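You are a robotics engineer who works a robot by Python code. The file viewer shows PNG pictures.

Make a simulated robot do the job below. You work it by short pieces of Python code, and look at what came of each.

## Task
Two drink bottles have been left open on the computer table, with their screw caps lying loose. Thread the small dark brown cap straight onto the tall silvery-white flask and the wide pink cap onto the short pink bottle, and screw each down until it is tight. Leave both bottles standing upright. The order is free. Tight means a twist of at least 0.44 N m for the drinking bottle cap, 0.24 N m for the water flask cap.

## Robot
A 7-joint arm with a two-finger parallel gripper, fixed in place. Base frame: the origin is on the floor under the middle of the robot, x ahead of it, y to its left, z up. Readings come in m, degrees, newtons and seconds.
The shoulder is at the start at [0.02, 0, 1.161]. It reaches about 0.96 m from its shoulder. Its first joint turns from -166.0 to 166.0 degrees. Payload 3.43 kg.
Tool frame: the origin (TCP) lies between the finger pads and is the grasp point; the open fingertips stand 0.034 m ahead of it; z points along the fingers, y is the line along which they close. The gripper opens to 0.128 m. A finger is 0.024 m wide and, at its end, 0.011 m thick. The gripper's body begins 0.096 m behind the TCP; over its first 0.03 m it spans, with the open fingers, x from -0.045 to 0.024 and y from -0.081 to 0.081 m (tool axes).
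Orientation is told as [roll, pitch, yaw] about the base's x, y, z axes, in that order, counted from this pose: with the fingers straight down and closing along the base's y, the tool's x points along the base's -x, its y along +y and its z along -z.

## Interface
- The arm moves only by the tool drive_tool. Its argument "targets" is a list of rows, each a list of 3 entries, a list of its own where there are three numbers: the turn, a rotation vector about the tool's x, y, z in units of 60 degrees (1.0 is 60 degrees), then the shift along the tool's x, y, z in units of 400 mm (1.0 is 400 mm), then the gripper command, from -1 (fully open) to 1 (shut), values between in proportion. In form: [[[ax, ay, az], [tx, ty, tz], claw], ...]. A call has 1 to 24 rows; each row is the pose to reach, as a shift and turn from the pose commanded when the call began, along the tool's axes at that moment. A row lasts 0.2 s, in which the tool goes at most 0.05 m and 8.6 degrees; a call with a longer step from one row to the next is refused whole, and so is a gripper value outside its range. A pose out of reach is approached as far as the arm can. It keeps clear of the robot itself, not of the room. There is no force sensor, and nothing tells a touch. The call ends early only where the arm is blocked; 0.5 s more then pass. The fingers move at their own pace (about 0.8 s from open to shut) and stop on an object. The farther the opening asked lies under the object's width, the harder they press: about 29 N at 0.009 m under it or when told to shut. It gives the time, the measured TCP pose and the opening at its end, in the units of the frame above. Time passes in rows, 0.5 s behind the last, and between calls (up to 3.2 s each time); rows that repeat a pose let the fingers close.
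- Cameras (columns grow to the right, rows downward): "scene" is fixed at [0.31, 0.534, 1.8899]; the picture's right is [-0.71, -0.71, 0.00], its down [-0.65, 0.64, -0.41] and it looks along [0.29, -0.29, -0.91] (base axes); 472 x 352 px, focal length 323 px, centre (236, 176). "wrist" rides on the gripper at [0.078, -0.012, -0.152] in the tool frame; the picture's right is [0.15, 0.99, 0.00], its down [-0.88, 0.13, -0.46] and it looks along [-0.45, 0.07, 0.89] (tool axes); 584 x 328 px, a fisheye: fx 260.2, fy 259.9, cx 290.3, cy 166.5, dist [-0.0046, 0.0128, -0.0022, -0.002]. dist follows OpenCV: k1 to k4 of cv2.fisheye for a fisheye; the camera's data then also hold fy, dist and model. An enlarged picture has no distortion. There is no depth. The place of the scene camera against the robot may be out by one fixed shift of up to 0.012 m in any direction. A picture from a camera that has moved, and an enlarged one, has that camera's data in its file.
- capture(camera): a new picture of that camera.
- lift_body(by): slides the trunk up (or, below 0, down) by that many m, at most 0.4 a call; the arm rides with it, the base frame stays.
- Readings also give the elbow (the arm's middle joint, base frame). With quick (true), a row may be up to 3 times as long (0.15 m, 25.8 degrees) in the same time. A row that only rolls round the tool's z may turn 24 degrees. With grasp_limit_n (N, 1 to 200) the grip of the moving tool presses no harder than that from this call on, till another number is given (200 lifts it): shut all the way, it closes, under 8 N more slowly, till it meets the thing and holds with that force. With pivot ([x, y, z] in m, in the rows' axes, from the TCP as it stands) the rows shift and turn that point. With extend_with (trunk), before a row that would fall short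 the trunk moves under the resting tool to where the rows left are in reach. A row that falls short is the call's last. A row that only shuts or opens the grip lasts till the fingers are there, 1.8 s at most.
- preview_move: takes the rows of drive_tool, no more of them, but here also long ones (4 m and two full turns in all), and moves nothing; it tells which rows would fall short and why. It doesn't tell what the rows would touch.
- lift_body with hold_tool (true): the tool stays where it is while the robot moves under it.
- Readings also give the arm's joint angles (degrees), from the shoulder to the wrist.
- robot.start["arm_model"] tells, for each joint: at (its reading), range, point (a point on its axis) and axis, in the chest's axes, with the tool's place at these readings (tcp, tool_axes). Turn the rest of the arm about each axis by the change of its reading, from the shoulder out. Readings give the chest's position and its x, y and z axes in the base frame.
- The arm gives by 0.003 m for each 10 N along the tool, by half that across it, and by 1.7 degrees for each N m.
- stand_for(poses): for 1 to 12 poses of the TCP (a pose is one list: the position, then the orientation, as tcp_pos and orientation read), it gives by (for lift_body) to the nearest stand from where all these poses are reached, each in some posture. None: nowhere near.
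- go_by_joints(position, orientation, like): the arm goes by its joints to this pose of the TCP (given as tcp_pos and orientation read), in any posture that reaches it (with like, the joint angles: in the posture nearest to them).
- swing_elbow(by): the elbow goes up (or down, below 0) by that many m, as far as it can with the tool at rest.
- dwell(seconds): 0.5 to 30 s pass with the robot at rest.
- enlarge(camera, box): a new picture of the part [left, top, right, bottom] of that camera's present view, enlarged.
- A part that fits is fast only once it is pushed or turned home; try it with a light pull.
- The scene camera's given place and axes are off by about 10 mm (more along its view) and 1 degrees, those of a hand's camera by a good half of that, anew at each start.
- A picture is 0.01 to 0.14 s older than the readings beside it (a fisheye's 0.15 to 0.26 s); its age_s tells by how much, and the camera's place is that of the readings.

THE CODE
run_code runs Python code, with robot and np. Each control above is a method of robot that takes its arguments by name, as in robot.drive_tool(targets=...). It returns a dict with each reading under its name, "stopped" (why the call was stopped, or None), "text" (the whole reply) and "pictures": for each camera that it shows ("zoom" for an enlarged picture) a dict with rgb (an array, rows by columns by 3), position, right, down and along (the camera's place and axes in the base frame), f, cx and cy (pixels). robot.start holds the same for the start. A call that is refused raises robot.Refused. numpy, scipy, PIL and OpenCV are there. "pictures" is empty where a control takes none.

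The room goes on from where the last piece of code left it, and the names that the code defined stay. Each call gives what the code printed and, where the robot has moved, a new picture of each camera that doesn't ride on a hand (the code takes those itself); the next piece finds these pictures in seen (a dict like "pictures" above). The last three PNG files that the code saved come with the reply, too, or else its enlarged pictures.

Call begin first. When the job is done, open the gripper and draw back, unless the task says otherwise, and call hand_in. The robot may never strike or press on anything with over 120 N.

Request:
begin()

```text
The code runs in /workdir/runs/start0.
time: 0.0
tcp_pos: [0.4513, 0.0088, 1.2266]
orientation: [-0.1, 0.0, 0.0]
opening: 0.1279
joint angles: [-0.8, 7.2, 0.4, 94.5, -0.1, 78.2, 1.2]
elbow: [0.1025, 0.0018, 1.5122]
trunk travel left (down, up): [-0.225, 0.099]
chest position: [-0.0005, 0.0003, 1.1614]
chest axes: [[1.0, 0.0, 0.0], [0.0, 1.0, 0.0], [0.0, 0.0, 1.0]]
at 0 s; pictures: scene
```

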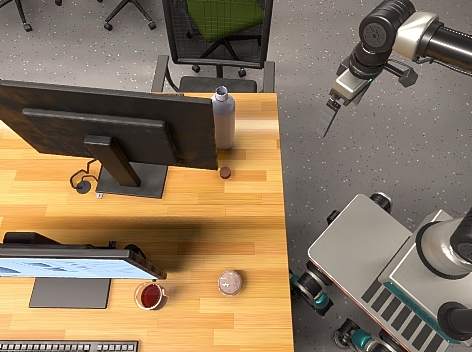

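```python
import pprint
s=robot.start
for k,v in s.items():
    if k!='pictures': print(k, v)
for c,p in s['pictures'].items():
    print(c,{k:(v if k!='rgb' else v.shape) for k,v in p.items()})
from PIL import Image
w=robot.capture(camera='wrist')
print(w['text'])
p=w['pictures']['wrist']
print({k:(v if k!='rgb' else v.shape) for k,v in p.items()})
Image.fromarray(p['rgb']).save('w.png')
z=robot.enlarge(camera='scene',box=[170,70,290,190])
Image.fromarray(z['pictures']['zoom']['rgb']).save('z1.png')
z=robot.enlarge(camera='scene',box=[110,220,290,352])
Image.fromarray(z['pictures']['zoom']['rgb']).save('z2.png')
print(z['text'])
```

```text
stopped None
text time: 0.0
tcp_pos: [0.4513, 0.0088, 1.2266]
orientation: [-0.1, 0.0, 0.0]
opening: 0.1279
joint angles: [-0.8, 7.2, 0.4, 94.5, -0.1, 78.2, 1.2]
elbow: [0.1025, 0.0018, 1.5122]
trunk travel left (down, up): [-0.225, 0.099]
chest position: [-0.0005, 0.0003, 1.1614]
chest axes: [[1.0, 0.0, 0.0], [0.0, 1.0, 0.0], [0.0, 0.0, 1.0]]
time 0.0
tcp_pos [0.4513, 0.0088, 1.2266]
orientation [-0.1, 0.0, 0.0]
opening 0.1279
joint angles [-0.8, 7.2, 0.4, 94.5, -0.1, 78.2, 1.2]
elbow [0.1025, 0.0018, 1.5122]
trunk travel left (down, up) [-0.225, 0.099]
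chest position [-0.0005, 0.0003, 1.1614]
chest axes [[1.0, 0.0, 0.0], [0.0, 1.0, 0.0], [0.0, 0.0, 1.0]]
arm_model {'at': [-0.78, 7.23, 0.45, 94.54, -0.06, 78.23, 1.23], 'range': [[-164.0, 164.0], [-84.0, 118.0], [-147.0, 147.0], [2.0, 147.0], [-164.0, 164.0], [-115.0, 115.0], [-172.0, 172.0]], 'point': [[0.02, 0.0, -0.15], [0.02, 0.0, 0.0], [0.0336, 0.0002, 0.1071], [0.101, 0.0014, 0.3526], [0.218, 0.0039, 0.365], [0.4509, 0.0089, 0.3164], [0.4509, 0.0089, 0.2464]], 'axis': [[0.0, 0.0, -1.0], [-0.0136, 0.9999, 0.0], [0.1258, 0.0017, 0.992], [-0.0214, 0.9998, 0.001], [0.9787, 0.0211, -0.204], [-0.0216, 0.9998, -0.0001], [-0.0001, -0.0001, -1.0]], 'slides': [False, False, False, False, False, False, False], 'tcp': [0.4509, 0.0089, 0.0654], 'tool_axes': [[-1.0, 0.0, 0.0001], [0.0, 1.0, -0.0001], [-0.0001, -0.0001, -1.0]]}
scene {'position': array([0.31  , 0.534 , 1.8899]), 'right': array([-0.7056, -0.7086,  0.    ]), 'down': array([-0.6455,  0.6427, -0.4127]), 'along': array([ 0.2925, -0.2912, -0.9109]), 'f': 323.4, 'cx': 236.0, 'cy': 176.0, 'age_s': 0.026, 'rgb': (352, 472, 3)}
wrist {'position': array([ 0.3728, -0.0036,  1.3793]), 'right': array([-1.457e-01,  9.893e-01, -7.000e-04]), 'down': array([0.8816, 0.1302, 0.4537]), 'along': array([ 0.4489,  0.0656, -0.8912]), 'f': 260.2, 'cx': 290.3, 'cy': 166.5, 'fy': 259.9, 'dist': array([-0.0046,  0.0128, -0.0022, -0.002 ]), 'model': 'fisheye', 'age_s': 0.205, 'rgb': (328, 584, 3)}
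taken
{'position': array([ 0.3728, -0.0036,  1.3793]), 'right': array([-1.457e-01,  9.893e-01, -7.000e-04]), 'down': array([0.8816, 0.1302, 0.4537]), 'along': array([ 0.4489,  0.0656, -0.8912]), 'f': 260.2, 'cx': 290.3, 'cy': 166.5, 'fy': 259.9, 'dist': array([-0.0046,  0.0128, -0.0022, -0.002 ]), 'model': 'fisheye', 'age_s': 0.205, 'rgb': (328, 584, 3)}
2.62 times; it has an f, cx and cy of its own
at 0 s; pictures: w.png, z1.png, z2.png
```

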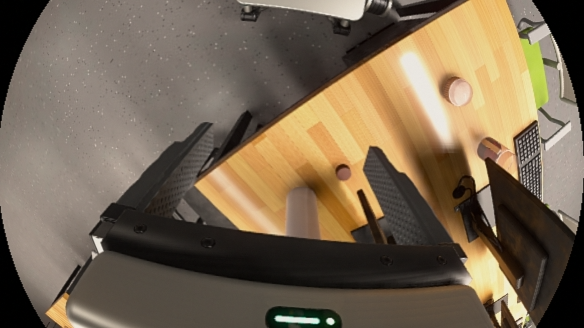

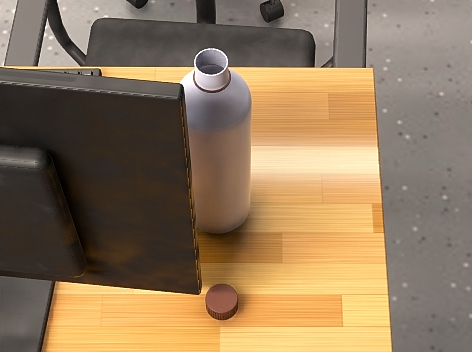

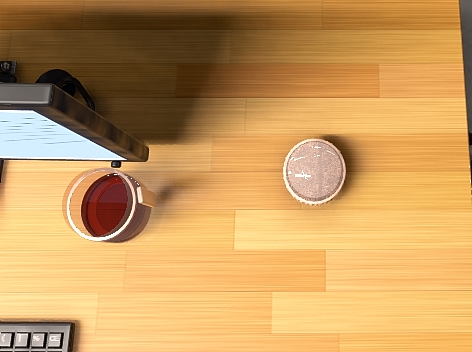

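```python
import numpy as np, cv2
from scipy.spatial.transform import Rotation as Rot
def save(p,name): Image.fromarray(p['rgb']).save(name)
def zoom(cam,box,name):
    z=robot.enlarge(camera=cam,box=box); p=z['pictures']['zoom']; save(p,name); return p
def ray(p,u,v):
    if p.get('model')=='fisheye':
        K=np.array([[p['f'],0,p['cx']],[0,p['fy'],p['cy']],[0,0,1.]])
        x=(u-p['cx'])/p['f']; y=(v-p['cy'])/p['fy']; td=np.hypot(x,y); th=td; k=p['dist']
        for _ in range(20):
            th=td/(1+k[0]*th**2+k[1]*th**4+k[2]*th**6+k[3]*th**8)
        s=np.sin(th)/max(td,1e-9)
        d=x*s*p['right']+y*s*p['down']+np.cos(th)*p['along']
    else:
        d=(u-p['cx'])/p['f']*p['right']+(v-p['cy'])/p.get('fy',p['f'])*p['down']+p['along']
    return np.array(p['position']), d/np.linalg.norm(d)
def proj(p,X):
    d=np.array(X)-p['position']; x,y,z=d@p['right'],d@p['down'],d@p['along']
    if p.get('model')=='fisheye':
        r=np.hypot(x,y); th=np.arctan2(r,z); k=p['dist']; td=th*(1+k[0]*th**2+k[1]*th**4+k[2]*th**6+k[3]*th**8)
        return np.array([p['cx']+p['f']*td*x/r, p['cy']+p['fy']*td*y/r])
    return np.array([p['cx']+p['f']*x/z,p['cy']+p.get('fy',p['f'])*y/z])
def onz(p,u,v,z):
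    o,d=ray(p,u,v); return o+d*(z-o[2])/d[2]
def tri(rays):
    A=np.zeros((3,3));b=np.zeros(3)
    for o,d in rays:
        M=np.eye(3)-np.outer(d,d);A+=M;b+=M@o
    X=np.linalg.solve(A,b)
    return X,[round(float(np.linalg.norm(np.cross(X-o,d))),4) for o,d in rays]
S0=robot.start['pictures']['scene']; W0=p
print('brown',tri([ray(S0,225,172),ray(W0,343,172)]))
print('pink',tri([ray(S0,230,282),ray(W0,458,91)]))
print('corner',tri([ray(S0,277,93),ray(W0,195,181)]))
print('bottle',tri([ray(S0,150,296),ray(W0,497,153)]))
z1=zoom('scene',[120,265,190,325],'z1.png')
z2=zoom('wrist',[420,50,560,200],'z2.png')
z3=zoom('wrist',[260,130,400,250],'z3.png')
```

```text
brown (array([0.70485359, 0.19086221, 0.74393622]), [0.0151, 0.0151])
pink (array([0.39966027, 0.46060844, 0.76384142]), [0.0115, 0.0115])
corner (array([ 0.83699276, -0.25989572,  0.69409619]), [0.0214, 0.0214])
bottle (array([0.54201303, 0.67379117, 0.79472754]), [0.0153, 0.0153])
at 0 s; pictures: z1.png, z2.png, z3.png
```

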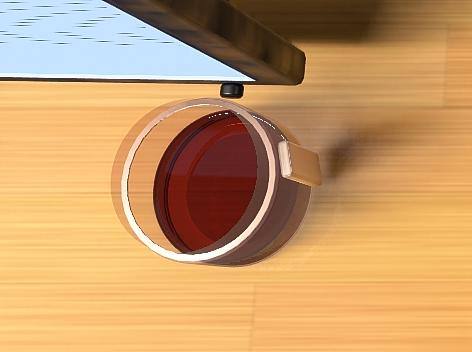

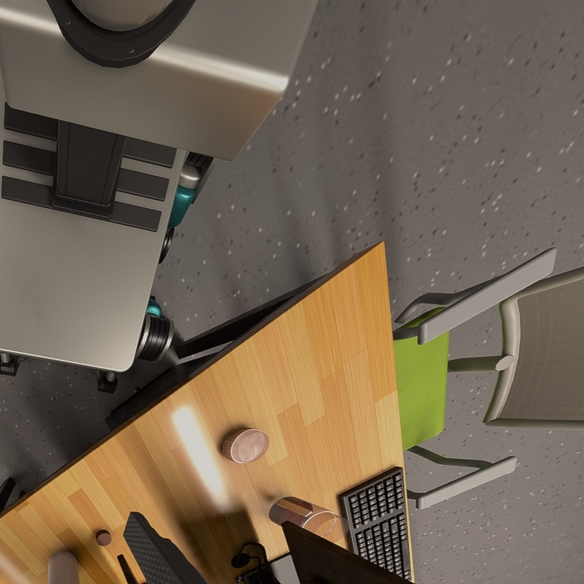

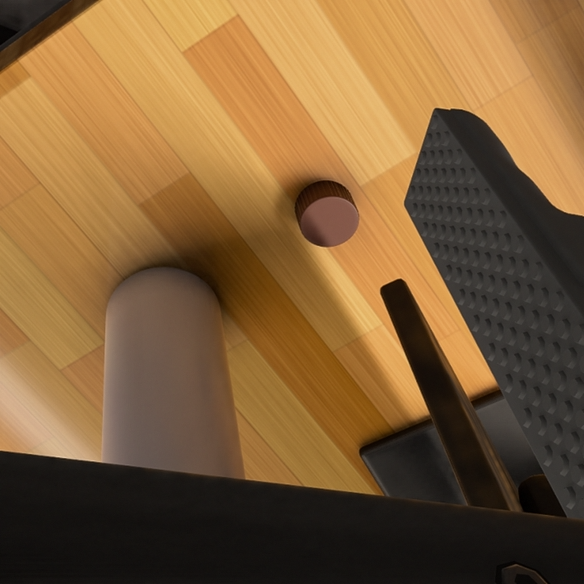

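```python
R0=np.diag([-1.,1,-1])
def R_of(o): return Rot.from_euler('xyz',o,degrees=True).as_matrix()@R0
def o_of(R): return Rot.from_matrix(R@R0).as_euler('xyz',degrees=True)
class St: pass
st=St(); st.p=np.array([0.4509-0.0005,0.0089+0.0003,1.2268]); st.R=R_of([0,0,0]); st.g=-1.; st.last=None
st.p=np.array(robot.start['tcp_pos']); st.R=R_of([0,0,0])
def grip_of(w): return float(np.clip(1-2*w/0.128,-1,1))
def rows_for(poses,gs=None):
    rows=[]
    for i,(p,R) in enumerate(poses):
        rv=Rot.from_matrix(st.R.T@R).as_rotvec(degrees=True)/60
        t=st.R.T@(p-st.p)/0.4
        rows.append([rv.tolist(),t.tolist(),float(st.g if gs is None else gs[i])])
    return rows
def report(r):
    dp=np.array(r['tcp_pos'])-st.p
    dr=Rot.from_matrix(R_of(r['orientation'])@st.R.T).as_rotvec(degrees=True)
    print('t',r['time'],'pos',r['tcp_pos'],'ori',r['orientation'],'open',r['opening'],'| err mm',np.round(dp*1000,1),'deg',np.round(dr,2),'| q',r['joint angles'],'stopped',r['stopped'])
def run(poses,gs=None,quiet=False,**kw):
    r=None
    i=0
    while i<len(poses):
        n=24
        # keep the relative turn of one call under 170 deg
        for j in range(i,min(i+24,len(poses))):
            if Rot.from_matrix(st.R.T@poses[j][1]).magnitude()>np.radians(165): n=j-i;break
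        ch=poses[i:i+n]; g=None if gs is None else gs[i:i+n]
        r=robot.drive_tool(targets=rows_for(ch,g),**kw)
        st.last=r
        st.p,st.R=np.array(ch[-1][0]),ch[-1][1]
        if g is not None: st.g=g[-1]
        if r['stopped']:
            print('STOPPED',r['text']); report(r)
            st.p=np.array(r['tcp_pos']); st.R=R_of(r['orientation'])
            return r
        i+=n
    if not quiet: report(r)
    return r
def path(p,R,p0=None,Ra=None,v=0.03,w=7.5):
    p0=st.p if p0 is None else p0; Ra=st.R if Ra is None else Ra
    p=np.array(p,float); rv=Rot.from_matrix(R@Ra.T).as_rotvec()
    n=int(max(1,np.ceil(np.linalg.norm(p-p0)/v),np.ceil(np.degrees(np.linalg.norm(rv))/w)))
    return [(p0+(p-p0)*k/n,Rot.from_rotvec(rv*k/n).as_matrix()@Ra) for k in range(1,n+1)]
def move(p=None,o=None,v=0.03,w=7.5,hold=0,quiet=False,**kw):
    p=st.p if p is None else p; R=st.R if o is None else (o if np.ndim(o)==2 else R_of(o))
    ps=path(p,R,v=v,w=w); ps+= [ps[-1]]*hold
    return run(ps,quiet=quiet,**kw)
def grip(w,n=1,**kw):
    g=grip_of(w)
    return run([(st.p,st.R)]*n,[g]*n,**kw)
def prev(p,o):
    R=o if np.ndim(o)==2 else R_of(o)
    ps=path(p,R,v=0.08,w=20)
    print(robot.preview_move(targets=rows_for(ps))['text'])
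def cap(name=None,cam='wrist'):
    p=robot.capture(camera=cam)['pictures'][cam]
    if name: save(p,name)
    return p
def big(p,name,s=2):
    Image.fromarray(p['rgb']).resize((p['rgb'].shape[1]*s,p['rgb'].shape[0]*s),Image.LANCZOS).save(name)
prev([0.48,0.10,1.32],[0,-30,30])
move([0.48,0.10,1.32],[0,-30,30],hold=2)
W1=cap(); big(W1,'w1.png')
```

```text
every row is in reach
t 1.9 pos [0.4821, 0.101, 1.3201] ori [-0.1, -29.8, 30.1] open 0.1279 | err mm [2.1 1.  0.1] deg [-0.18  0.13  0.05] | q [-3.4, -5.2, 2.6, 98.6, 13.7, 59.6, -28.1] stopped None
at 2 s; pictures: scene, w1.png
```

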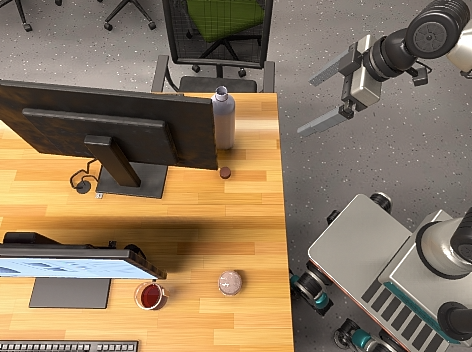

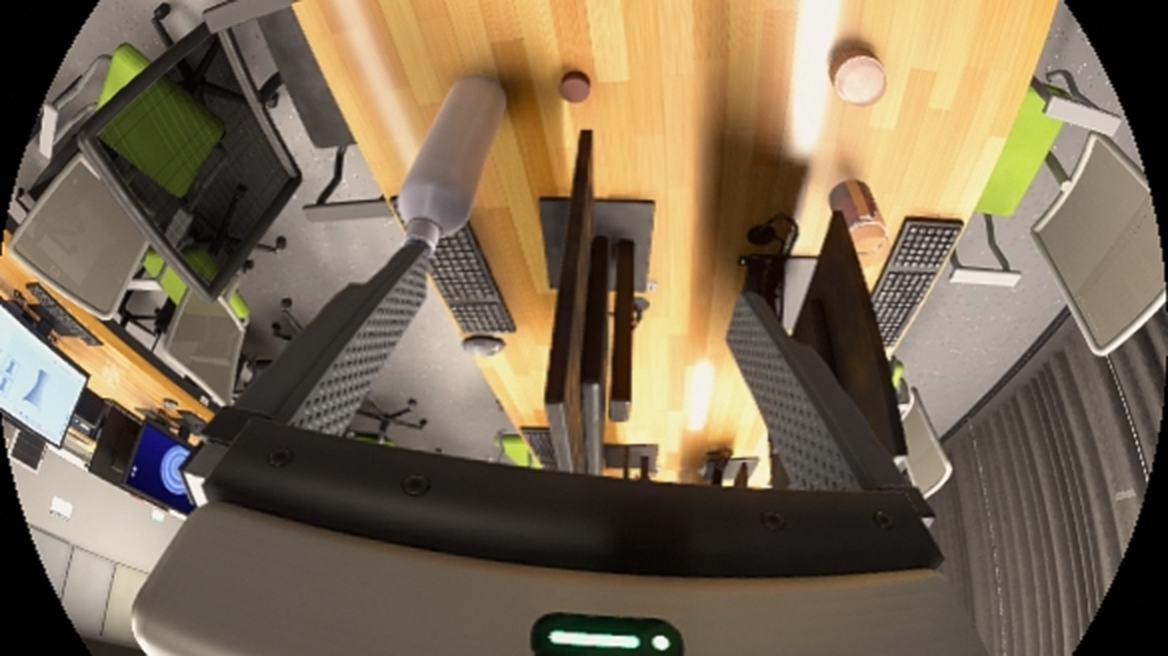

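```python
print('mon1 top',tri([ray(S0,212,98),ray(W1,277.5,201)]))
print('mon1 bot',tri([ray(S0,217,168),ray(W1,293,65.5)]))
print('flask top',tri([ray(S0,221.5,90),ray(W1,211,119)]))
print('brown',tri([ray(S0,225,172),ray(W1,287.5,44)]))
print('mon2 bot',tri([ray(S0,165,277),ray(W1,419,106)]))
move([0.40,0.25,1.30],[0,-25,45],hold=2)
W2=cap(); big(W2,'w2.png')
move([0.28,0.45,1.28],[0,-25,45],hold=2)
W3=cap(); big(W3,'w3.png')
```

```text
mon1 top (array([0.70430745, 0.22352189, 1.23316954]), [0.0107, 0.0107])
mon1 bot (array([0.70863091, 0.22778288, 0.83889356]), [0.0094, 0.0094])
flask top (array([0.81678849, 0.09293561, 1.04626528]), [0.0151, 0.0151])
brown (array([0.70181633, 0.19650903, 0.76687835]), [0.0102, 0.0102])
mon2 bot (array([0.55143318, 0.60030715, 0.83809399]), [0.0071, 0.0071])
t 3.7 pos [0.401, 0.2503, 1.2984] ori [-0.1, -25.1, 44.8] open 0.1279 | err mm [ 1.   0.3 -1.6] deg [ 0.01 -0.13 -0.24] | q [-13.1, -5.7, 15.2, 100.8, 9.5, 60.9, -19.3] stopped None
t 5.9 pos [0.2799, 0.4492, 1.2811] ori [0.1, -24.9, 45.0] open 0.1279 | err mm [-0.1 -0.8  1.1] deg [-0.01  0.13  0.04] | q [-30.2, 5.6, 36.5, 92.7, -13.9, 60.0, 25.5] stopped None
at 6 s; pictures: scene, w2.png, w3.png
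```

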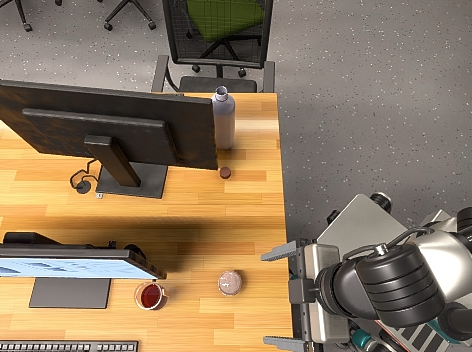

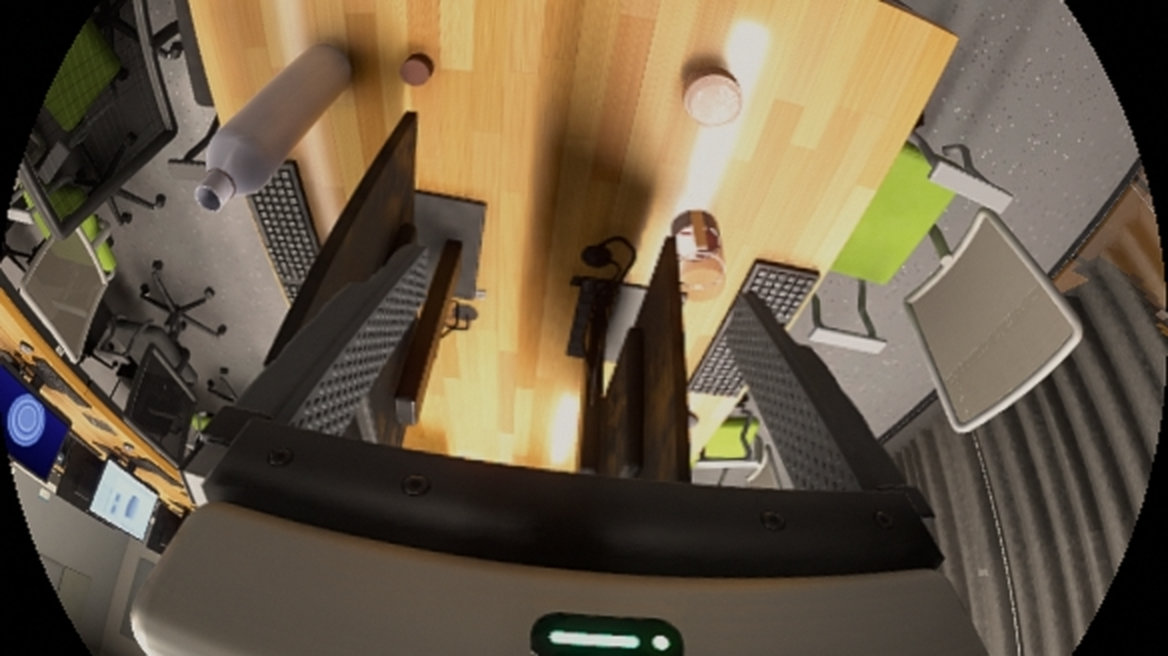

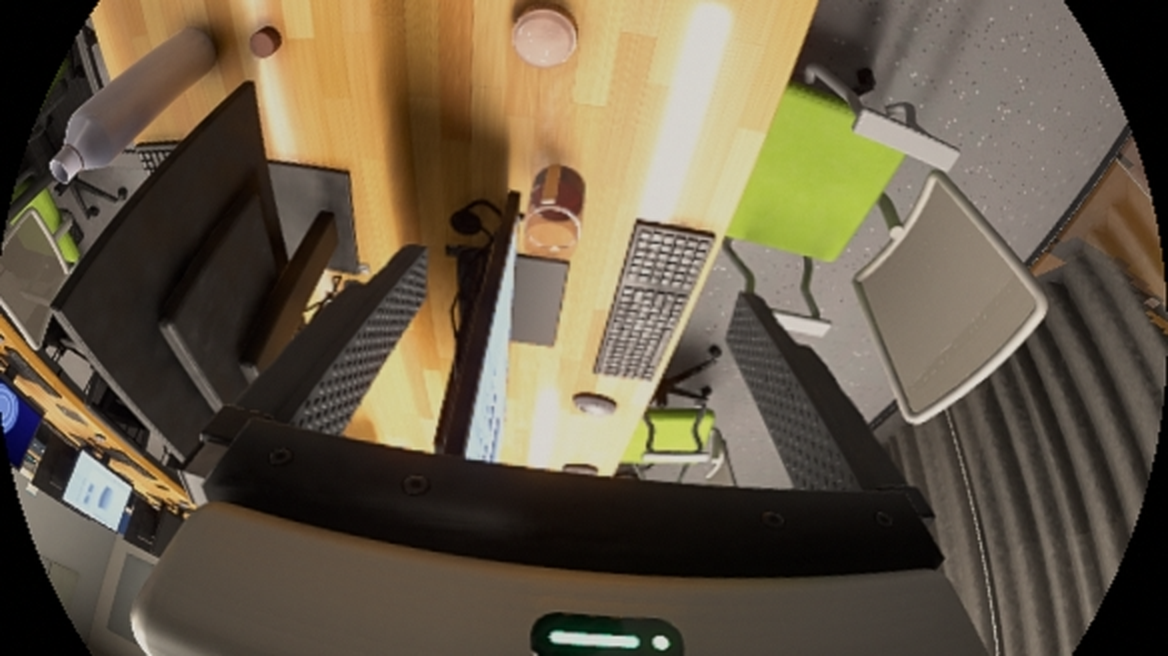

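```python
Z3a=zoom('wrist',[245,70,315,140],'z1.png')
Z3b=zoom('wrist',[245,0,300,45],'z2.png')
Z3c=zoom('wrist',[15,5,150,110],'z3.png')
for z in (Z3a,Z3b,Z3c): print({k:(v if k!='rgb' else v.shape) for k,v in z.items()})
print({k:(v if k!='rgb' else v.shape) for k,v in W3.items()})
```

```text
{'position': array([0.1925, 0.3453, 1.3873]), 'right': array([-0.7921,  0.6073, -0.0617]), 'down': array([0.3375, 0.5199, 0.7847]), 'along': array([ 0.5086,  0.6007, -0.6168]), 'f': 2004.1, 'cx': 376.9, 'cy': 788.8, 'age_s': 0.195, 'rgb': (584, 584, 3)}
{'position': array([0.1925, 0.3453, 1.3873]), 'right': array([-0.7921,  0.6073, -0.0617]), 'down': array([0.3375, 0.5199, 0.7847]), 'along': array([ 0.5086,  0.6007, -0.6168]), 'f': 2178.6, 'cx': 468.1, 'cy': 1664.2, 'age_s': 0.195, 'rgb': (584, 584, 3)}
{'position': array([0.1925, 0.3453, 1.3873]), 'right': array([-0.7921,  0.6073, -0.0617]), 'down': array([0.3375, 0.5199, 0.7847]), 'along': array([ 0.5086,  0.6007, -0.6168]), 'f': 307.5, 'cx': 659.4, 'cy': 659.4, 'age_s': 0.195, 'rgb': (584, 584, 3)}
{'position': array([0.1925, 0.3453, 1.3873]), 'right': array([-0.7921,  0.6073, -0.0617]), 'down': array([0.3375, 0.5199, 0.7847]), 'along': array([ 0.5086,  0.6007, -0.6168]), 'f': 260.2, 'cx': 290.3, 'cy': 166.5, 'fy': 259.9, 'dist': array([-0.0046,  0.0128, -0.0022, -0.002 ]), 'model': 'fisheye', 'age_s': 0.195, 'rgb': (328, 584, 3)}
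at 6 s; pictures: z1.png, z2.png, z3.png
```

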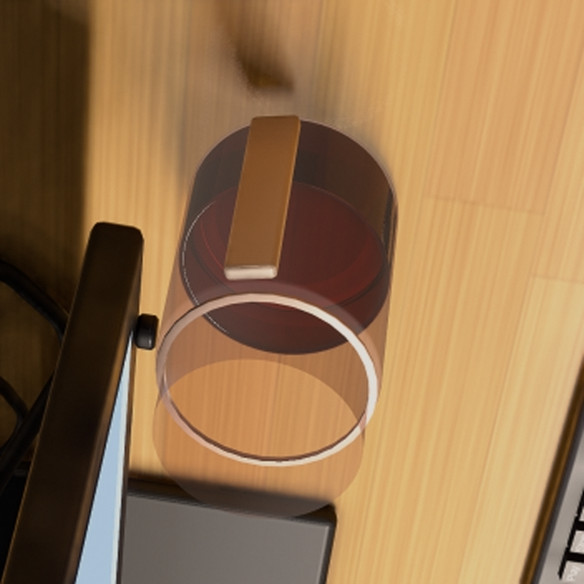

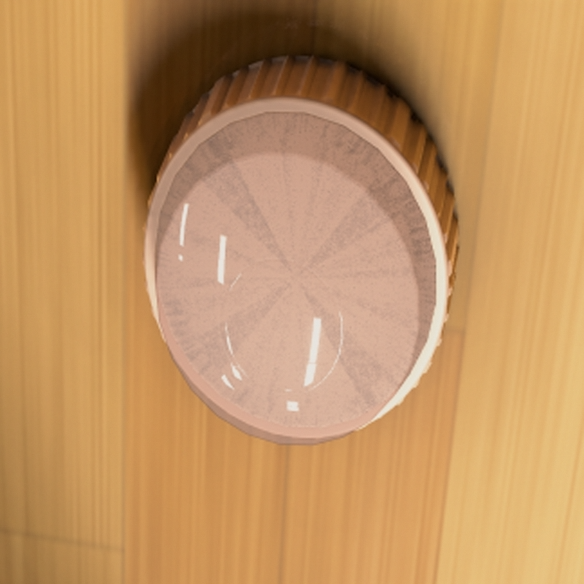

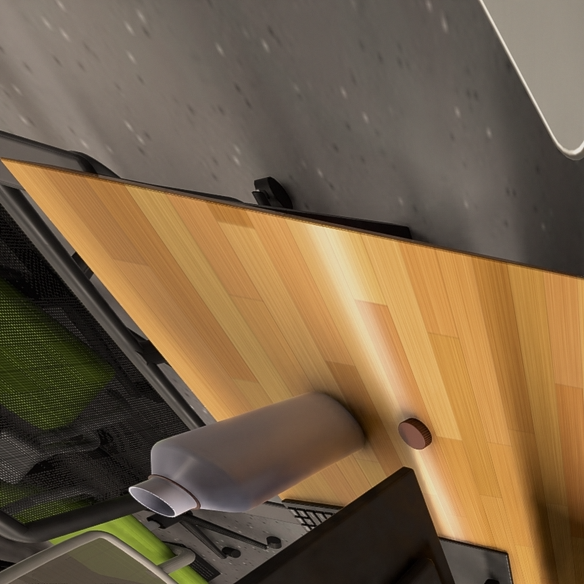

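```python
views=[]
def snap(zoomboxes=([192,20,392,220],)):
    r=robot.capture(camera='wrist'); p=r['pictures']['wrist']
    l=st.last
    d={'p':p,'tcp':np.array(l['tcp_pos']),'R':R_of(l['orientation']),'cmdp':st.p.copy(),'cmdR':st.R.copy(),'z':[]}
    for b in zoomboxes:
        d['z'].append(robot.enlarge(camera='wrist',box=list(b))['pictures']['zoom'])
    views.append(d); return d
boxes=([210,10,370,170],[100,40,240,180],[340,40,480,180])
snap(boxes)
for p_,o_ in [([0.36,0.52,1.10],[0,-25,45]),([0.42,0.42,1.05],[0,-15,70]),([0.42,0.40,1.05],[0,0,110]),([0.45,0.33,1.05],[0,-20,40]),([0.52,0.22,1.05],[0,-20,10]),([0.55,0.12,1.05],[0,-20,-10])]:
    r=move(p_,o_,hold=2)
    if r['stopped']: break
    snap(boxes)
def sheet(ims,name,cols=2):
    h=max(i.shape[0] for i in ims); w=max(i.shape[1] for i in ims)
    rows=(len(ims)+cols-1)//cols
    S=np.zeros((rows*h,cols*w,3),np.uint8)
    for k,i in enumerate(ims): S[k//cols*h:k//cols*h+i.shape[0],k%cols*w:k%cols*w+i.shape[1]]=i
    Image.fromarray(S).save(name)
sheet([v['p']['rgb'] for v in views[1:]],'s1.png')
```

```text
t 7.8 pos [0.3594, 0.522, 1.1001] ori [0.1, -24.9, 45.0] open 0.1279 | err mm [-0.6  2.   0.1] deg [-0.01  0.13  0.04] | q [-38.4, 29.5, 28.6, 92.0, -31.9, 41.0, 36.6] stopped None
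t 9.4 pos [0.419, 0.4196, 1.0523] ori [-0.1, -15.3, 70.2] open 0.1279 | err mm [-1.  -0.4  2.3] deg [ 0.25 -0.19  0.17] | q [-13.9, 35.4, 41.4, 94.1, -23.7, 45.4, -8.4] stopped None
t 11.1 pos [0.4199, 0.4007, 1.0506] ori [0.2, -0.1, 110.2] open 0.1279 | err mm [-0.1  0.7  0.6] deg [0.03 0.22 0.2 ] | q [-15.9, 44.2, 46.9, 81.8, -33.0, 68.5, -43.3] stopped None
t 13.6 pos [0.4489, 0.3308, 1.0507] ori [0.1, -20.1, 39.9] open 0.1279 | err mm [-1.1  0.8  0.7] deg [ 0.14 -0.02 -0.07] | q [-10.8, 24.4, 32.3, 108.7, -23.6, 32.0, 16.7] stopped None
t 15.2 pos [0.5188, 0.2208, 1.0528] ori [0.0, -20.0, 9.9] open 0.1279 | err mm [-1.2  0.8  2.8] deg [ 0.   0.  -0.1] | q [-11.2, 23.0, 18.8, 107.1, -24.1, 33.9, 35.6] stopped None
t 16.6 pos [0.5488, 0.1204, 1.0498] ori [0.2, -20.2, -10.2] open 0.1279 | err mm [-1.2  0.4 -0.2] deg [ 0.15 -0.23 -0.13] | q [-8.4, 22.8, 10.5, 107.1, -23.3, 34.5, 45.0] stopped None
at 17 s; pictures: scene, s1.png
```

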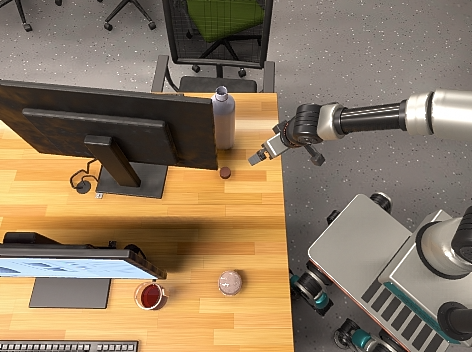

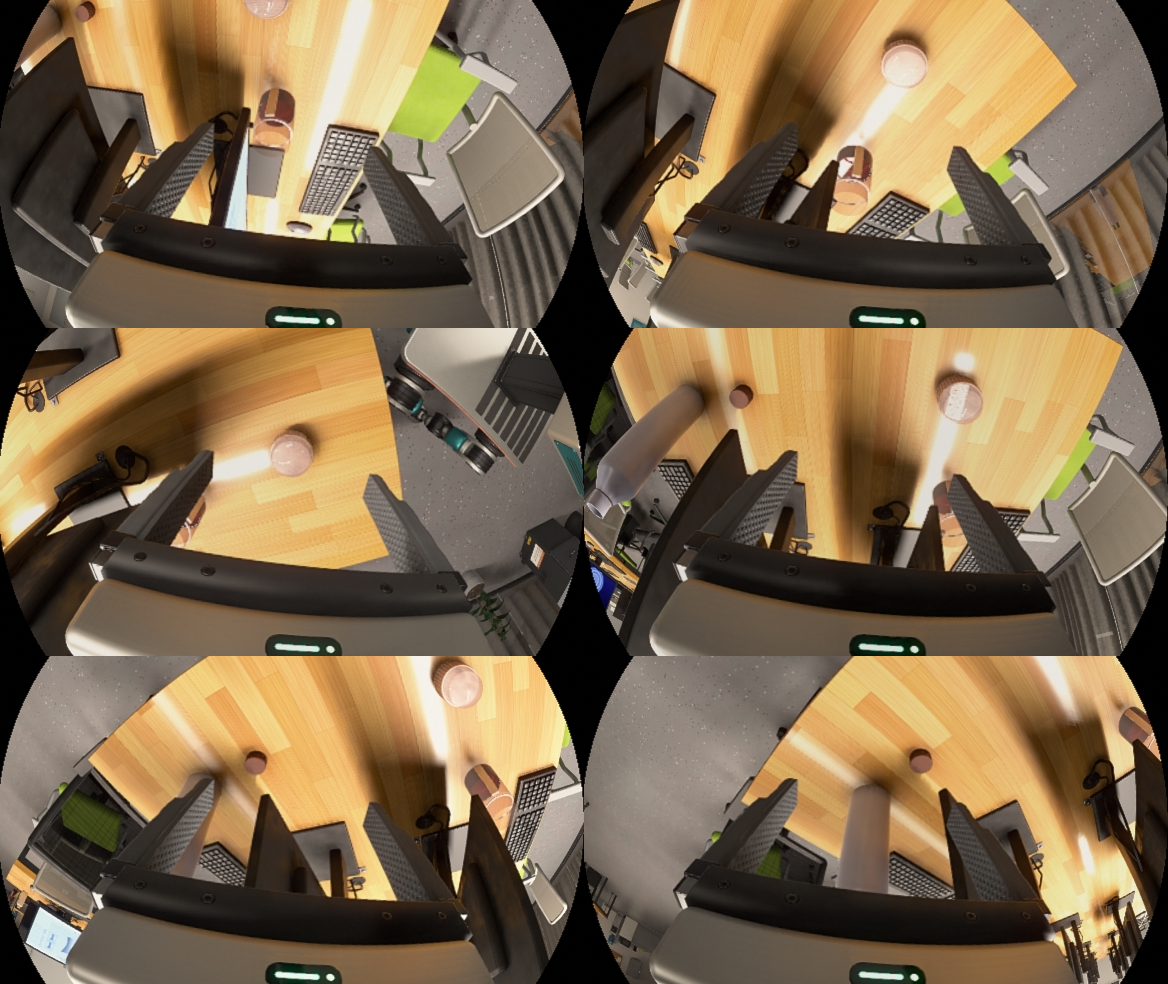

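```python
from scipy.optimize import least_squares
def projv(p,X):
    d=X-p['position']; x,y,z=d@p['right'],d@p['down'],d@p['along']
    if p.get('model')=='fisheye':
        r=np.hypot(x,y)+1e-12; th=np.arctan2(r,z); k=p['dist']; td=th*(1+k[0]*th**2+k[1]*th**4+k[2]*th**6+k[3]*th**8)
        td=np.where(th>1.3,9,td)
        return np.stack([p['cx']+p['f']*td*x/r, p['cy']+p['fy']*td*y/r],-1)
    z=np.where(z>1e-3,z,1e-9)
    return np.stack([p['cx']+p['f']*x/z,p['cy']+p.get('fy',p['f'])*y/z],-1)
X0,Y0,RES,N=0.15,-0.1,0.001,850
def ortho(p,z,x0=X0,y0=Y0,res=RES,n=N):
    gx,gy=np.meshgrid(np.arange(n)*res+x0,np.arange(n)*res+y0)
    uv=projv(p,np.stack([gx,gy,np.full_like(gx,z)],-1)).astype(np.float32)
    return cv2.remap(p['rgb'],uv[...,0],uv[...,1],cv2.INTER_CUBIC,borderValue=0)
allp=[(i,q) for i,v in enumerate(views) for q in v['z']]
sift=cv2.SIFT_create(contrastThreshold=0.008,edgeThreshold=12)
feats=[]
for i,q in allp:
    im=ortho(q,0.75); hsv=cv2.cvtColor(im,cv2.COLOR_RGB2HSV)
    m=((hsv[...,0]>10)&(hsv[...,0]<28)&(hsv[...,1]>80)&(hsv[...,2]>100)).astype(np.uint8)
    m=cv2.erode(m,np.ones((15,15),np.uint8))
    g=cv2.cvtColor(im,cv2.COLOR_RGB2GRAY).astype(np.float32)
    hp=g/(cv2.GaussianBlur(g,(0,0),8)+1)
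    feats.append((hp,m))
print([int(m.sum()) for _,m in feats])
sheet([cv2.resize(ortho(q,0.75),(425,425)) for i,q in allp[3:15]],'s1.png',3)
```

```text
[69424, 68480, 13402, 43712, 48087, 17397, 60768, 50841, 60659, 64673, 25768, 23040, 62075, 67373, 71946, 93864, 69285, 43182, 83755, 19760, 86735]
at 17 s; pictures: s1.png
```

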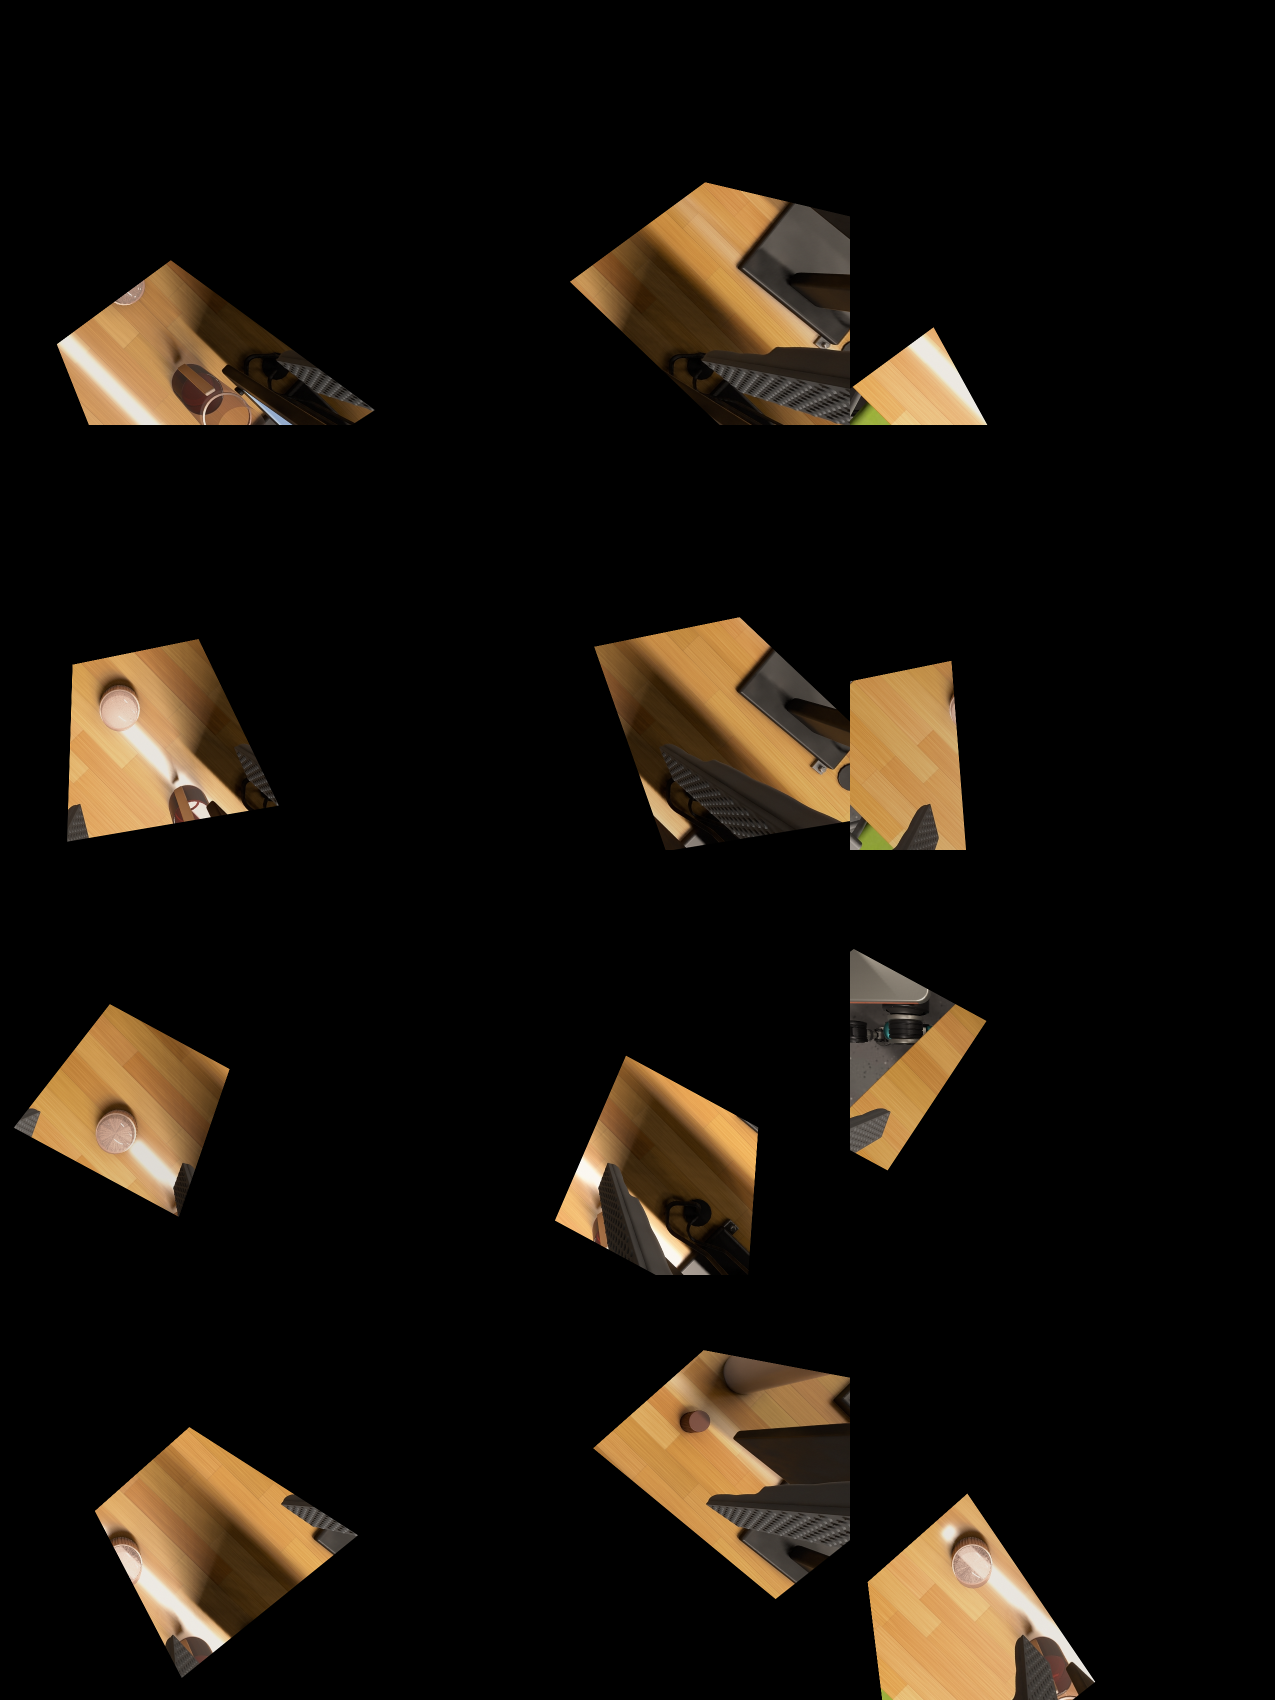

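```python
CAL={'x':np.zeros(6)}
def corr(p,R,x=None,extra=None):
    # corrected camera: mounting error x (rotvec, shift) in tool axes
    x=CAL['x'] if x is None else x
    dR=Rot.from_rotvec(R@x[:3]).as_matrix(); dt=R@x[3:6]
    if extra is not None:
        dR=Rot.from_rotvec(extra[:3]).as_matrix()@dR; dt=dt+extra[3:]
    q=dict(p)
    for k in ('right','down','along'): q[k]=dR@p[k]
    q['position']=p['position']+dt
    return q
def mosaic(v,z,x=None):
    out=np.zeros((N,N,3),np.uint8); M=np.zeros((N,N),np.uint8)
    hp=np.zeros((N,N),np.float32)
    for q in v['z'][::-1]:
        im=ortho(corr(q,v['R'],x),z); hsv=cv2.cvtColor(im,cv2.COLOR_RGB2HSV)
        m=((hsv[...,0]>12)&(hsv[...,0]<28)&(hsv[...,1]>85)&(hsv[...,2]>90)).astype(np.uint8)
        g=np.log(im[...,2].astype(np.float32)+im[...,1]+5); mf=m.astype(np.float32)
        h=cv2.GaussianBlur(g,(0,0),0.8)-cv2.GaussianBlur(g*mf,(0,0),4)/(cv2.GaussianBlur(mf,(0,0),4)+1e-6)
        m=cv2.erode(m,np.ones((7,7),np.uint8))
        hp[m>0]=h[m>0]; M|=m; out[m>0]=im[m>0]
    return hp,M,out
def matches(z,x,srch=14,h=18):
    ms=[mosaic(v,z,x) for v in views]; out=[]
    for a in range(len(views)):
        ha,Ma,_=ms[a]; Ea=cv2.erode(Ma,np.ones((2*h+1,2*h+1),np.uint8))
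        pts=cv2.goodFeaturesToTrack(ha,150,0.02,14,mask=Ea,blockSize=11)
        if pts is None: continue
        for b in range(len(views)):
            if a==b: continue
            hb,Mb,_=ms[b]; Eb=cv2.erode(Mb,np.ones((2*h+9,2*h+9),np.uint8))
            for (u,w_) in pts.reshape(-1,2).astype(int):
                H=h+srch
                if min(u,w_)<H or max(u,w_)>=N-H-1 or not Eb[w_,u]: continue
                c=cv2.matchTemplate(hb[w_-H:w_+H+1,u-H:u+H+1],ha[w_-h:w_+h+1,u-h:u+h+1],cv2.TM_CCOEFF_NORMED)
                _,mx,_,(i,j)=cv2.minMaxLoc(c)
                if mx<0.75 or min(i,j)<1 or max(i,j)>2*srch-1: continue
                c2=c.copy(); c2[max(0,j-4):j+5,max(0,i-4):i+5]=-1
                if c2.max()>mx-0.06: continue
                g=np.array([c[j,i+1]-c[j,i-1],c[j+1,i]-c[j-1,i]])/2
                hxy=(c[j+1,i+1]+c[j-1,i-1]-c[j+1,i-1]-c[j-1,i+1])/4
                Hs=np.array([[c[j,i+1]+c[j,i-1]-2*mx,hxy],[hxy,c[j+1,i]+c[j-1,i]-2*mx]])
                dd=np.clip(-np.linalg.solve(Hs,g),-1,1)
                Pa=np.array([X0+u*RES,Y0+w_*RES,z]); Pb=Pa+np.array([i-srch+dd[0],j-srch+dd[1],0])*RES
                ca=corr(views[a]['p'],views[a]['R'],x); cb=corr(views[b]['p'],views[b]['R'],x)
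                f=lambda c_,P:np.array([c_['right'],c_['down'],c_['along']])@(P-c_['position'])
                out.append((a,b,f(ca,Pa),f(cb,Pb)))
    return out
def solve(M,z0):
    A=np.array([m[0] for m in M]);B=np.array([m[1] for m in M]);DA=np.array([m[2] for m in M]);DB=np.array([m[3] for m in M]); nv=len(views)
    def res(x):
        cs=[corr(v['p'],v['R'],x[:6],x[7+6*i:13+6*i]) for i,v in enumerate(views)]
        Rs=np.array([np.array([c['right'],c['down'],c['along']]).T for c in cs]); Ps=np.array([c['position'] for c in cs])
        def hit(I,D):
            d=np.einsum('nij,nj->ni',Rs[I],D); return (Ps[I]+d*((x[6]-Ps[I][:,2])/d[:,2])[:,None])[:,:2]
        e=(hit(A,DA)-hit(B,DB)).ravel()/0.0006
        e=np.sign(e)*np.sqrt(np.log1p(e**2))
        pr=np.concatenate([x[:3]/0.01,x[3:6]/0.005,(x[7:].reshape(-1,6)/np.array([.0015]*3+[.0005]*3)).ravel()])
        return np.concatenate([e*0.5,pr])
    s=least_squares(res,np.concatenate([CAL['x'],[z0],np.zeros(6*nv)]),x_scale=0.001)
    cov=np.linalg.inv(s.jac.T@s.jac)
    print('n',len(M),'rot deg',np.degrees(s.x[:3]).round(2),'t mm',(s.x[3:6]*1000).round(1),'z',s.x[6].round(4),'sd',np.sqrt(np.diag(cov))[:7].round(4),'med',np.median(np.abs(s.fun[:2*len(M)])))
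    return s.x
zt=0.75
for it in range(3):
    M=matches(zt,CAL['x'],14 if it==0 else 6); xs=solve(M,zt); CAL['x']=xs[:6]; zt=xs[6]
print(np.round(xs[7:].reshape(-1,6)*1000,1))
import collections; print(collections.Counter((m[0],m[1]) for m in M))
```

```text
n 233 rot deg [ 0.45 -0.57  0.13] t mm [ 9.6 -0.9 -5.7] z 0.7431 sd [0.0019 0.0026 0.0035 0.0017 0.0011 0.0038 0.0044] med 0.27499615688196877
n 277 rot deg [ 0.59 -0.59  0.16] t mm [ 9.7  0.7 -6.1] z 0.7433 sd [0.0017 0.0024 0.0034 0.0016 0.0009 0.0038 0.0044] med 0.267798272367922
n 305 rot deg [ 0.66 -0.58  0.23] t mm [ 9.6  0.7 -3.4] z 0.7396 sd [0.0016 0.0022 0.0033 0.0015 0.0009 0.0037 0.0043] med 0.2730083863296844
[[-1.5  0.6 -2.1 -0.2 -0.2  0. ]
 [-0.6 -0.  -2.4 -0.  -0.3  0.2]
 [ 2.9  0.3 -1.4 -0.1  0.4  0.3]
 [-1.4 -0.3 -1.   0.1 -0.2 -0.3]
 [-2.1 -1.4  3.2  0.5  0.  -0.4]
 [ 2.7  0.7  0.2 -0.3  0.5 -0.1]
 [-1.2 -1.2  3.1  0.  -0.2  0.2]]
Counter({(1, 0): 22, (6, 5): 18, (0, 1): 15, (5, 6): 15, (4, 5): 12, (3, 4): 11, (1, 5): 10, (4, 0): 10, (0, 4): 9, (0, 5): 9, (1, 2): 9, (1, 4): 9, (1, 6): 9, (2, 1): 9, (2, 4): 9, (3, 2): 9, (4, 1): 9, (4, 2): 9, (0, 2): 8, (2, 0): 8, (6, 4): 8, (2, 3): 7, (4, 6): 7, (1, 3): 6, (5, 4): 6, (2, 6): 5, (3, 0): 5, (3, 5): 5, (5, 1): 5, (0, 6): 4, (2, 5): 4, (3, 1): 4, (5, 0): 4, (4, 3): 3, (6, 0): 3, (6, 1): 3, (0, 3): 2, (5, 2): 2, (6, 2): 2, (3, 6): 1})
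at 17 s; pictures: none, as the robot has not moved
```

```python
def R_dir(az,tilt,roll=0):
    # fingers point toward azimuth az, tilted 'tilt' deg from straight down; roll about the tool z
    return R_of([0,-tilt,az])@Rot.from_euler('z',roll,degrees=True).as_matrix()
for p_,R_ in [([0.50,0.22,1.0],R_dir(20,30,-90)),([0.48,0.28,0.98],R_dir(30,50,-150))]:
    prev(p_,R_)
print(robot.start['arm_model']['range'])
```

```text
every row is in reach
every row is in reach
[[-164.0, 164.0], [-84.0, 118.0], [-147.0, 147.0], [2.0, 147.0], [-164.0, 164.0], [-115.0, 115.0], [-172.0, 172.0]]
at 17 s; pictures: scene
```

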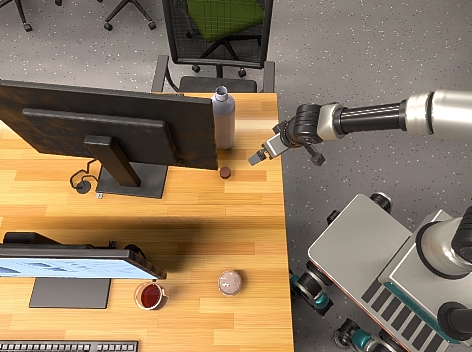

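```python
am=robot.start['arm_model']
QR=np.array(am['range'])
def fk(q,chest):
    T=np.eye(4); pts=[]
    for i in range(7):
        a=np.array(am['axis'][i]); a=a/np.linalg.norm(a); pt=np.array(am['point'][i])
        pts.append(T[:3,:3]@pt+T[:3,3]+chest)
        Ri=Rot.from_rotvec(a*np.radians(q[i]-am['at'][i])).as_matrix()
        Ti=np.eye(4);Ti[:3,:3]=Ri;Ti[:3,3]=pt-Ri@pt; T=T@Ti
    return T[:3,:3]@np.array(am['tcp'])+T[:3,3]+chest, T[:3,:3]@np.array(am['tool_axes']).T, np.array(pts)
l=st.last; p_,R_,pts=fk(l['joint angles'],np.array(l['chest position'])); print(p_,o_of(R_),pts.round(3),l['chest position'])
n0=len(views)
for p_,R_ in [([0.50,0.22,1.0],R_dir(20,30,-90)),([0.52,0.28,0.95],R_dir(30,50,-150))]:
    r=move(p_,R_,hold=2)
    if r['stopped']: break
    snap(boxes)
sheet([v['p']['rgb'] for v in views[n0:]],'s1.png')
```

```text
[0.54851488 0.12202484 1.04956928] [  0.25362268 -20.03946135 -10.13165413] [[0.02  0.    1.012]
 [0.02  0.    1.162]
 [0.062 0.007 1.261]
 [0.19  0.032 1.48 ]
 [0.293 0.069 1.437]
 [0.464 0.136 1.285]
 [0.487 0.132 1.22 ]] [0.0003, 0.0004, 1.1619]
t 20.3 pos [0.4995, 0.2203, 1.0017] ori [-30.2, -0.2, 109.9] open 0.1279 | err mm [-0.5  0.3  1.7] deg [ 0.26 -0.12 -0.1 ] | q [-5.9, 23.7, 23.2, 122.3, -65.9, 12.5, -22.7] stopped None
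t 22.8 pos [0.5202, 0.2791, 0.9484] ori [-31.1, 41.7, 168.0] open 0.1279 | err mm [ 0.2 -0.9 -1.6] deg [ 0.2  -0.18  0.14] | q [-1.4, 40.4, 31.1, 126.7, -163.4, 34.8, -1.4] stopped None
at 23 s; pictures: scene, s1.png
```

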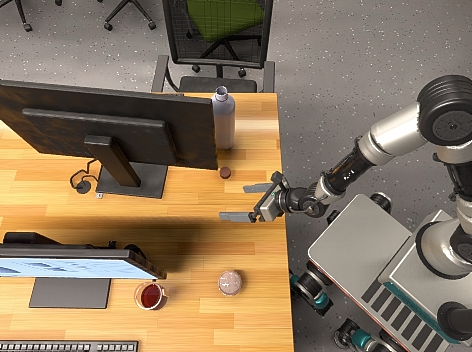

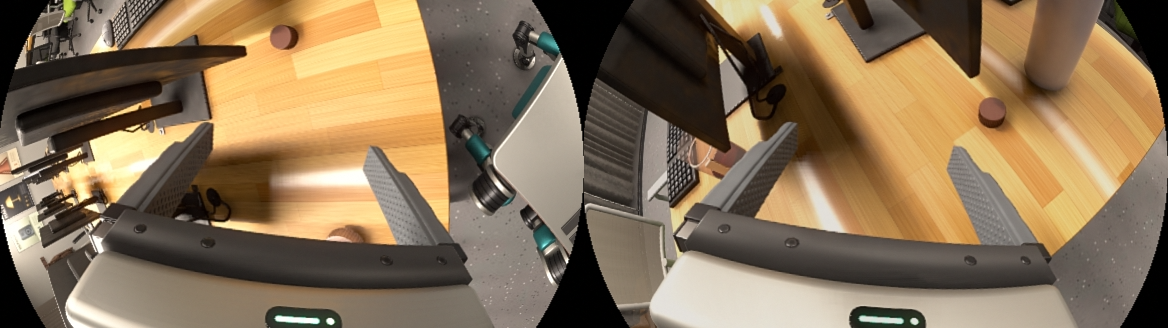

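```python
for it in range(2):
    M=matches(zt,CAL['x'],8 if it==0 else 5); xs=solve(M,zt); CAL['x']=xs[:6]; zt=xs[6]
print(np.round(xs[7:].reshape(-1,6)*1000,1))
for i,v in enumerate(views): v['extra']=xs[7+6*i:13+6*i]
FL=zoom('wrist',[170,105,240,175],'z1.png')
FR=zoom('wrist',[350,130,420,200],'z2.png')
Rm=R_of(st.last['orientation']); pm=np.array(st.last['tcp_pos'])
for q,sy in ((FL,-1),(FR,1)):
    c=corr(q,Rm)
    for sx in (-1,1):
        X=pm+Rm@np.array([sx*0.012,sy*0.064,0.034]); print(sy,sx,proj(q,X).round(),proj(c,X).round())
print(Rm.T@(FL['position']-pm), (Rm.T@np.array([FL['right'],FL['down'],FL['along']]).T).T)
```

```text
n 311 rot deg [ 0.52 -0.57 -0.06] t mm [  8.8   1.6 -10. ] z 0.7488 sd [0.0013 0.002  0.002  0.001  0.0007 0.0016 0.002 ] med 0.2587264892777343
n 371 rot deg [ 0.44 -0.46 -0.15] t mm [ 8.1  1.4 -9. ] z 0.748 sd [0.0013 0.0021 0.0019 0.0012 0.0007 0.0015 0.0018] med 0.3169896186789748
[[-1.6  0.1 -2.4  0.1 -0.3 -0.1]
 [-1.2 -0.  -2.2 -0.3 -0.3  0.4]
 [ 1.6  1.  -2.6 -0.2  0.2  0. ]
 [ 0.8  0.4 -0.8 -0.   0.3 -0.2]
 [-1.2 -1.9  4.   0.6  0.1 -0.2]
 [ 2.9  0.7  0.4 -0.3  0.5  0. ]
 [-1.  -1.1  3.9 -0.1 -0.1  0.2]
 [-1.  -0.9 -1.6  0.3 -0.3 -0. ]
 [-0.4  0.2 -0.1 -0.  -0.1 -0.1]]
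-1 -1 [363. 381.] [386. 397.]
-1 1 [364. 171.] [389. 200.]
1 -1 [109. 333.] [ 73. 346.]
1 1 [170. 141.] [130. 165.]
[ 0.0778081  -0.01236441 -0.15449373] [[ 1.45523068e-01  9.89368837e-01 -7.14963569e-04]
 [-8.81228061e-01  1.29288505e-01 -4.54671746e-01]
 [-4.49764734e-01  6.68292182e-02  8.90677192e-01]]
at 23 s; pictures: z1.png, z2.png
```

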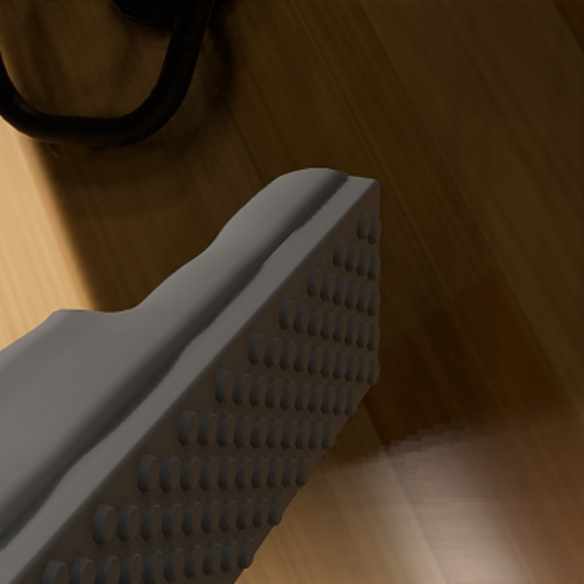

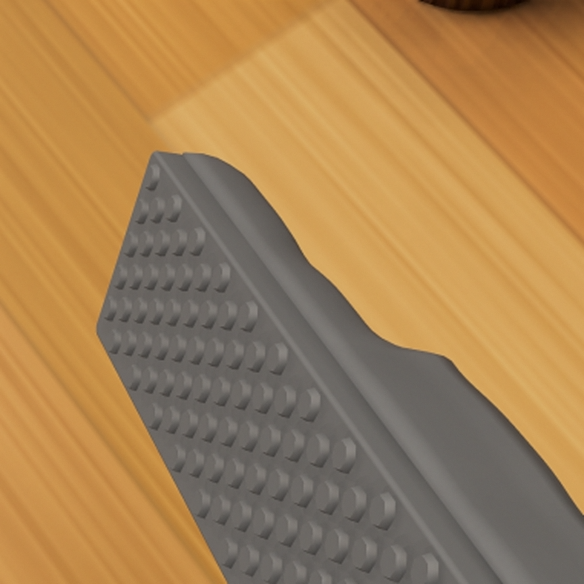

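```python
def crop(q,X,half,n=400):
    # virtual pinhole crop of picture q, looking at X with the world's up on top
    o=q['position']; a=np.array(X)-o; d=np.linalg.norm(a); a/=d
    r=np.cross(a,[0,0,1.]); r/=np.linalg.norm(r); dn=np.cross(a,r); f=n/2*d/half
    u,v=np.meshgrid(np.arange(n)-n/2,np.arange(n)-n/2)
    P=o+(a+u[...,None]/f*r+v[...,None]/f*dn)
    uv=projv(q,P).astype(np.float32)
    return {'rgb':cv2.remap(q['rgb'],uv[...,0],uv[...,1],cv2.INTER_CUBIC),'position':o,'right':r,'down':dn,'along':a,'f':f,'cx':n/2,'cy':n/2}
def best(v,X):
    bq=None;bm=25
    for q in v['z']:
        c=corr(q,v['R'],None,v.get('extra')); u=proj(c,X); m=min(u[0],u[1],c['rgb'].shape[1]-u[0],c['rgb'].shape[0]-u[1])
        if m>bm: bq,bm=c,m
    return bq
def circ(c,r,n=90):
    t=np.linspace(0,2*np.pi,n); return np.array(c)+np.stack([r*np.cos(t),r*np.sin(t),0*t],-1)
def draw(q,curves,col=(0,255,0)):
    im=q['rgb'].copy()
    for C in curves:
        for u in projv(q,np.array(C)):
            if np.all(np.abs(u)<5000): cv2.circle(im,(int(round(u[0])),int(round(u[1]))),0,col,-1)
    return im
def crops(X,half,n=400):
    out=[]
    for i,v in enumerate(views):
        q=best(v,X)
        if q is not None: c=crop(q,X,half,n); c['i']=i; out.append(c)
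    return out
CB=crops([0.70,0.20,0.765],0.04); print([c['i'] for c in CB]); sheet([c['rgb'] for c in CB],'s1.png',3)
CP=crops([0.39,0.47,0.775],0.06); print([c['i'] for c in CP]); sheet([c['rgb'] for c in CP],'s2.png',3)
CT=crops([0.53,0.66,0.81],0.09); print([c['i'] for c in CT]); sheet([c['rgb'] for c in CT],'s3.png',3)
```

```text
[4, 5, 6, 7, 8]
[0, 2, 3, 4]
[0, 1, 4, 8]
at 23 s; pictures: s1.png, s2.png, s3.png
```

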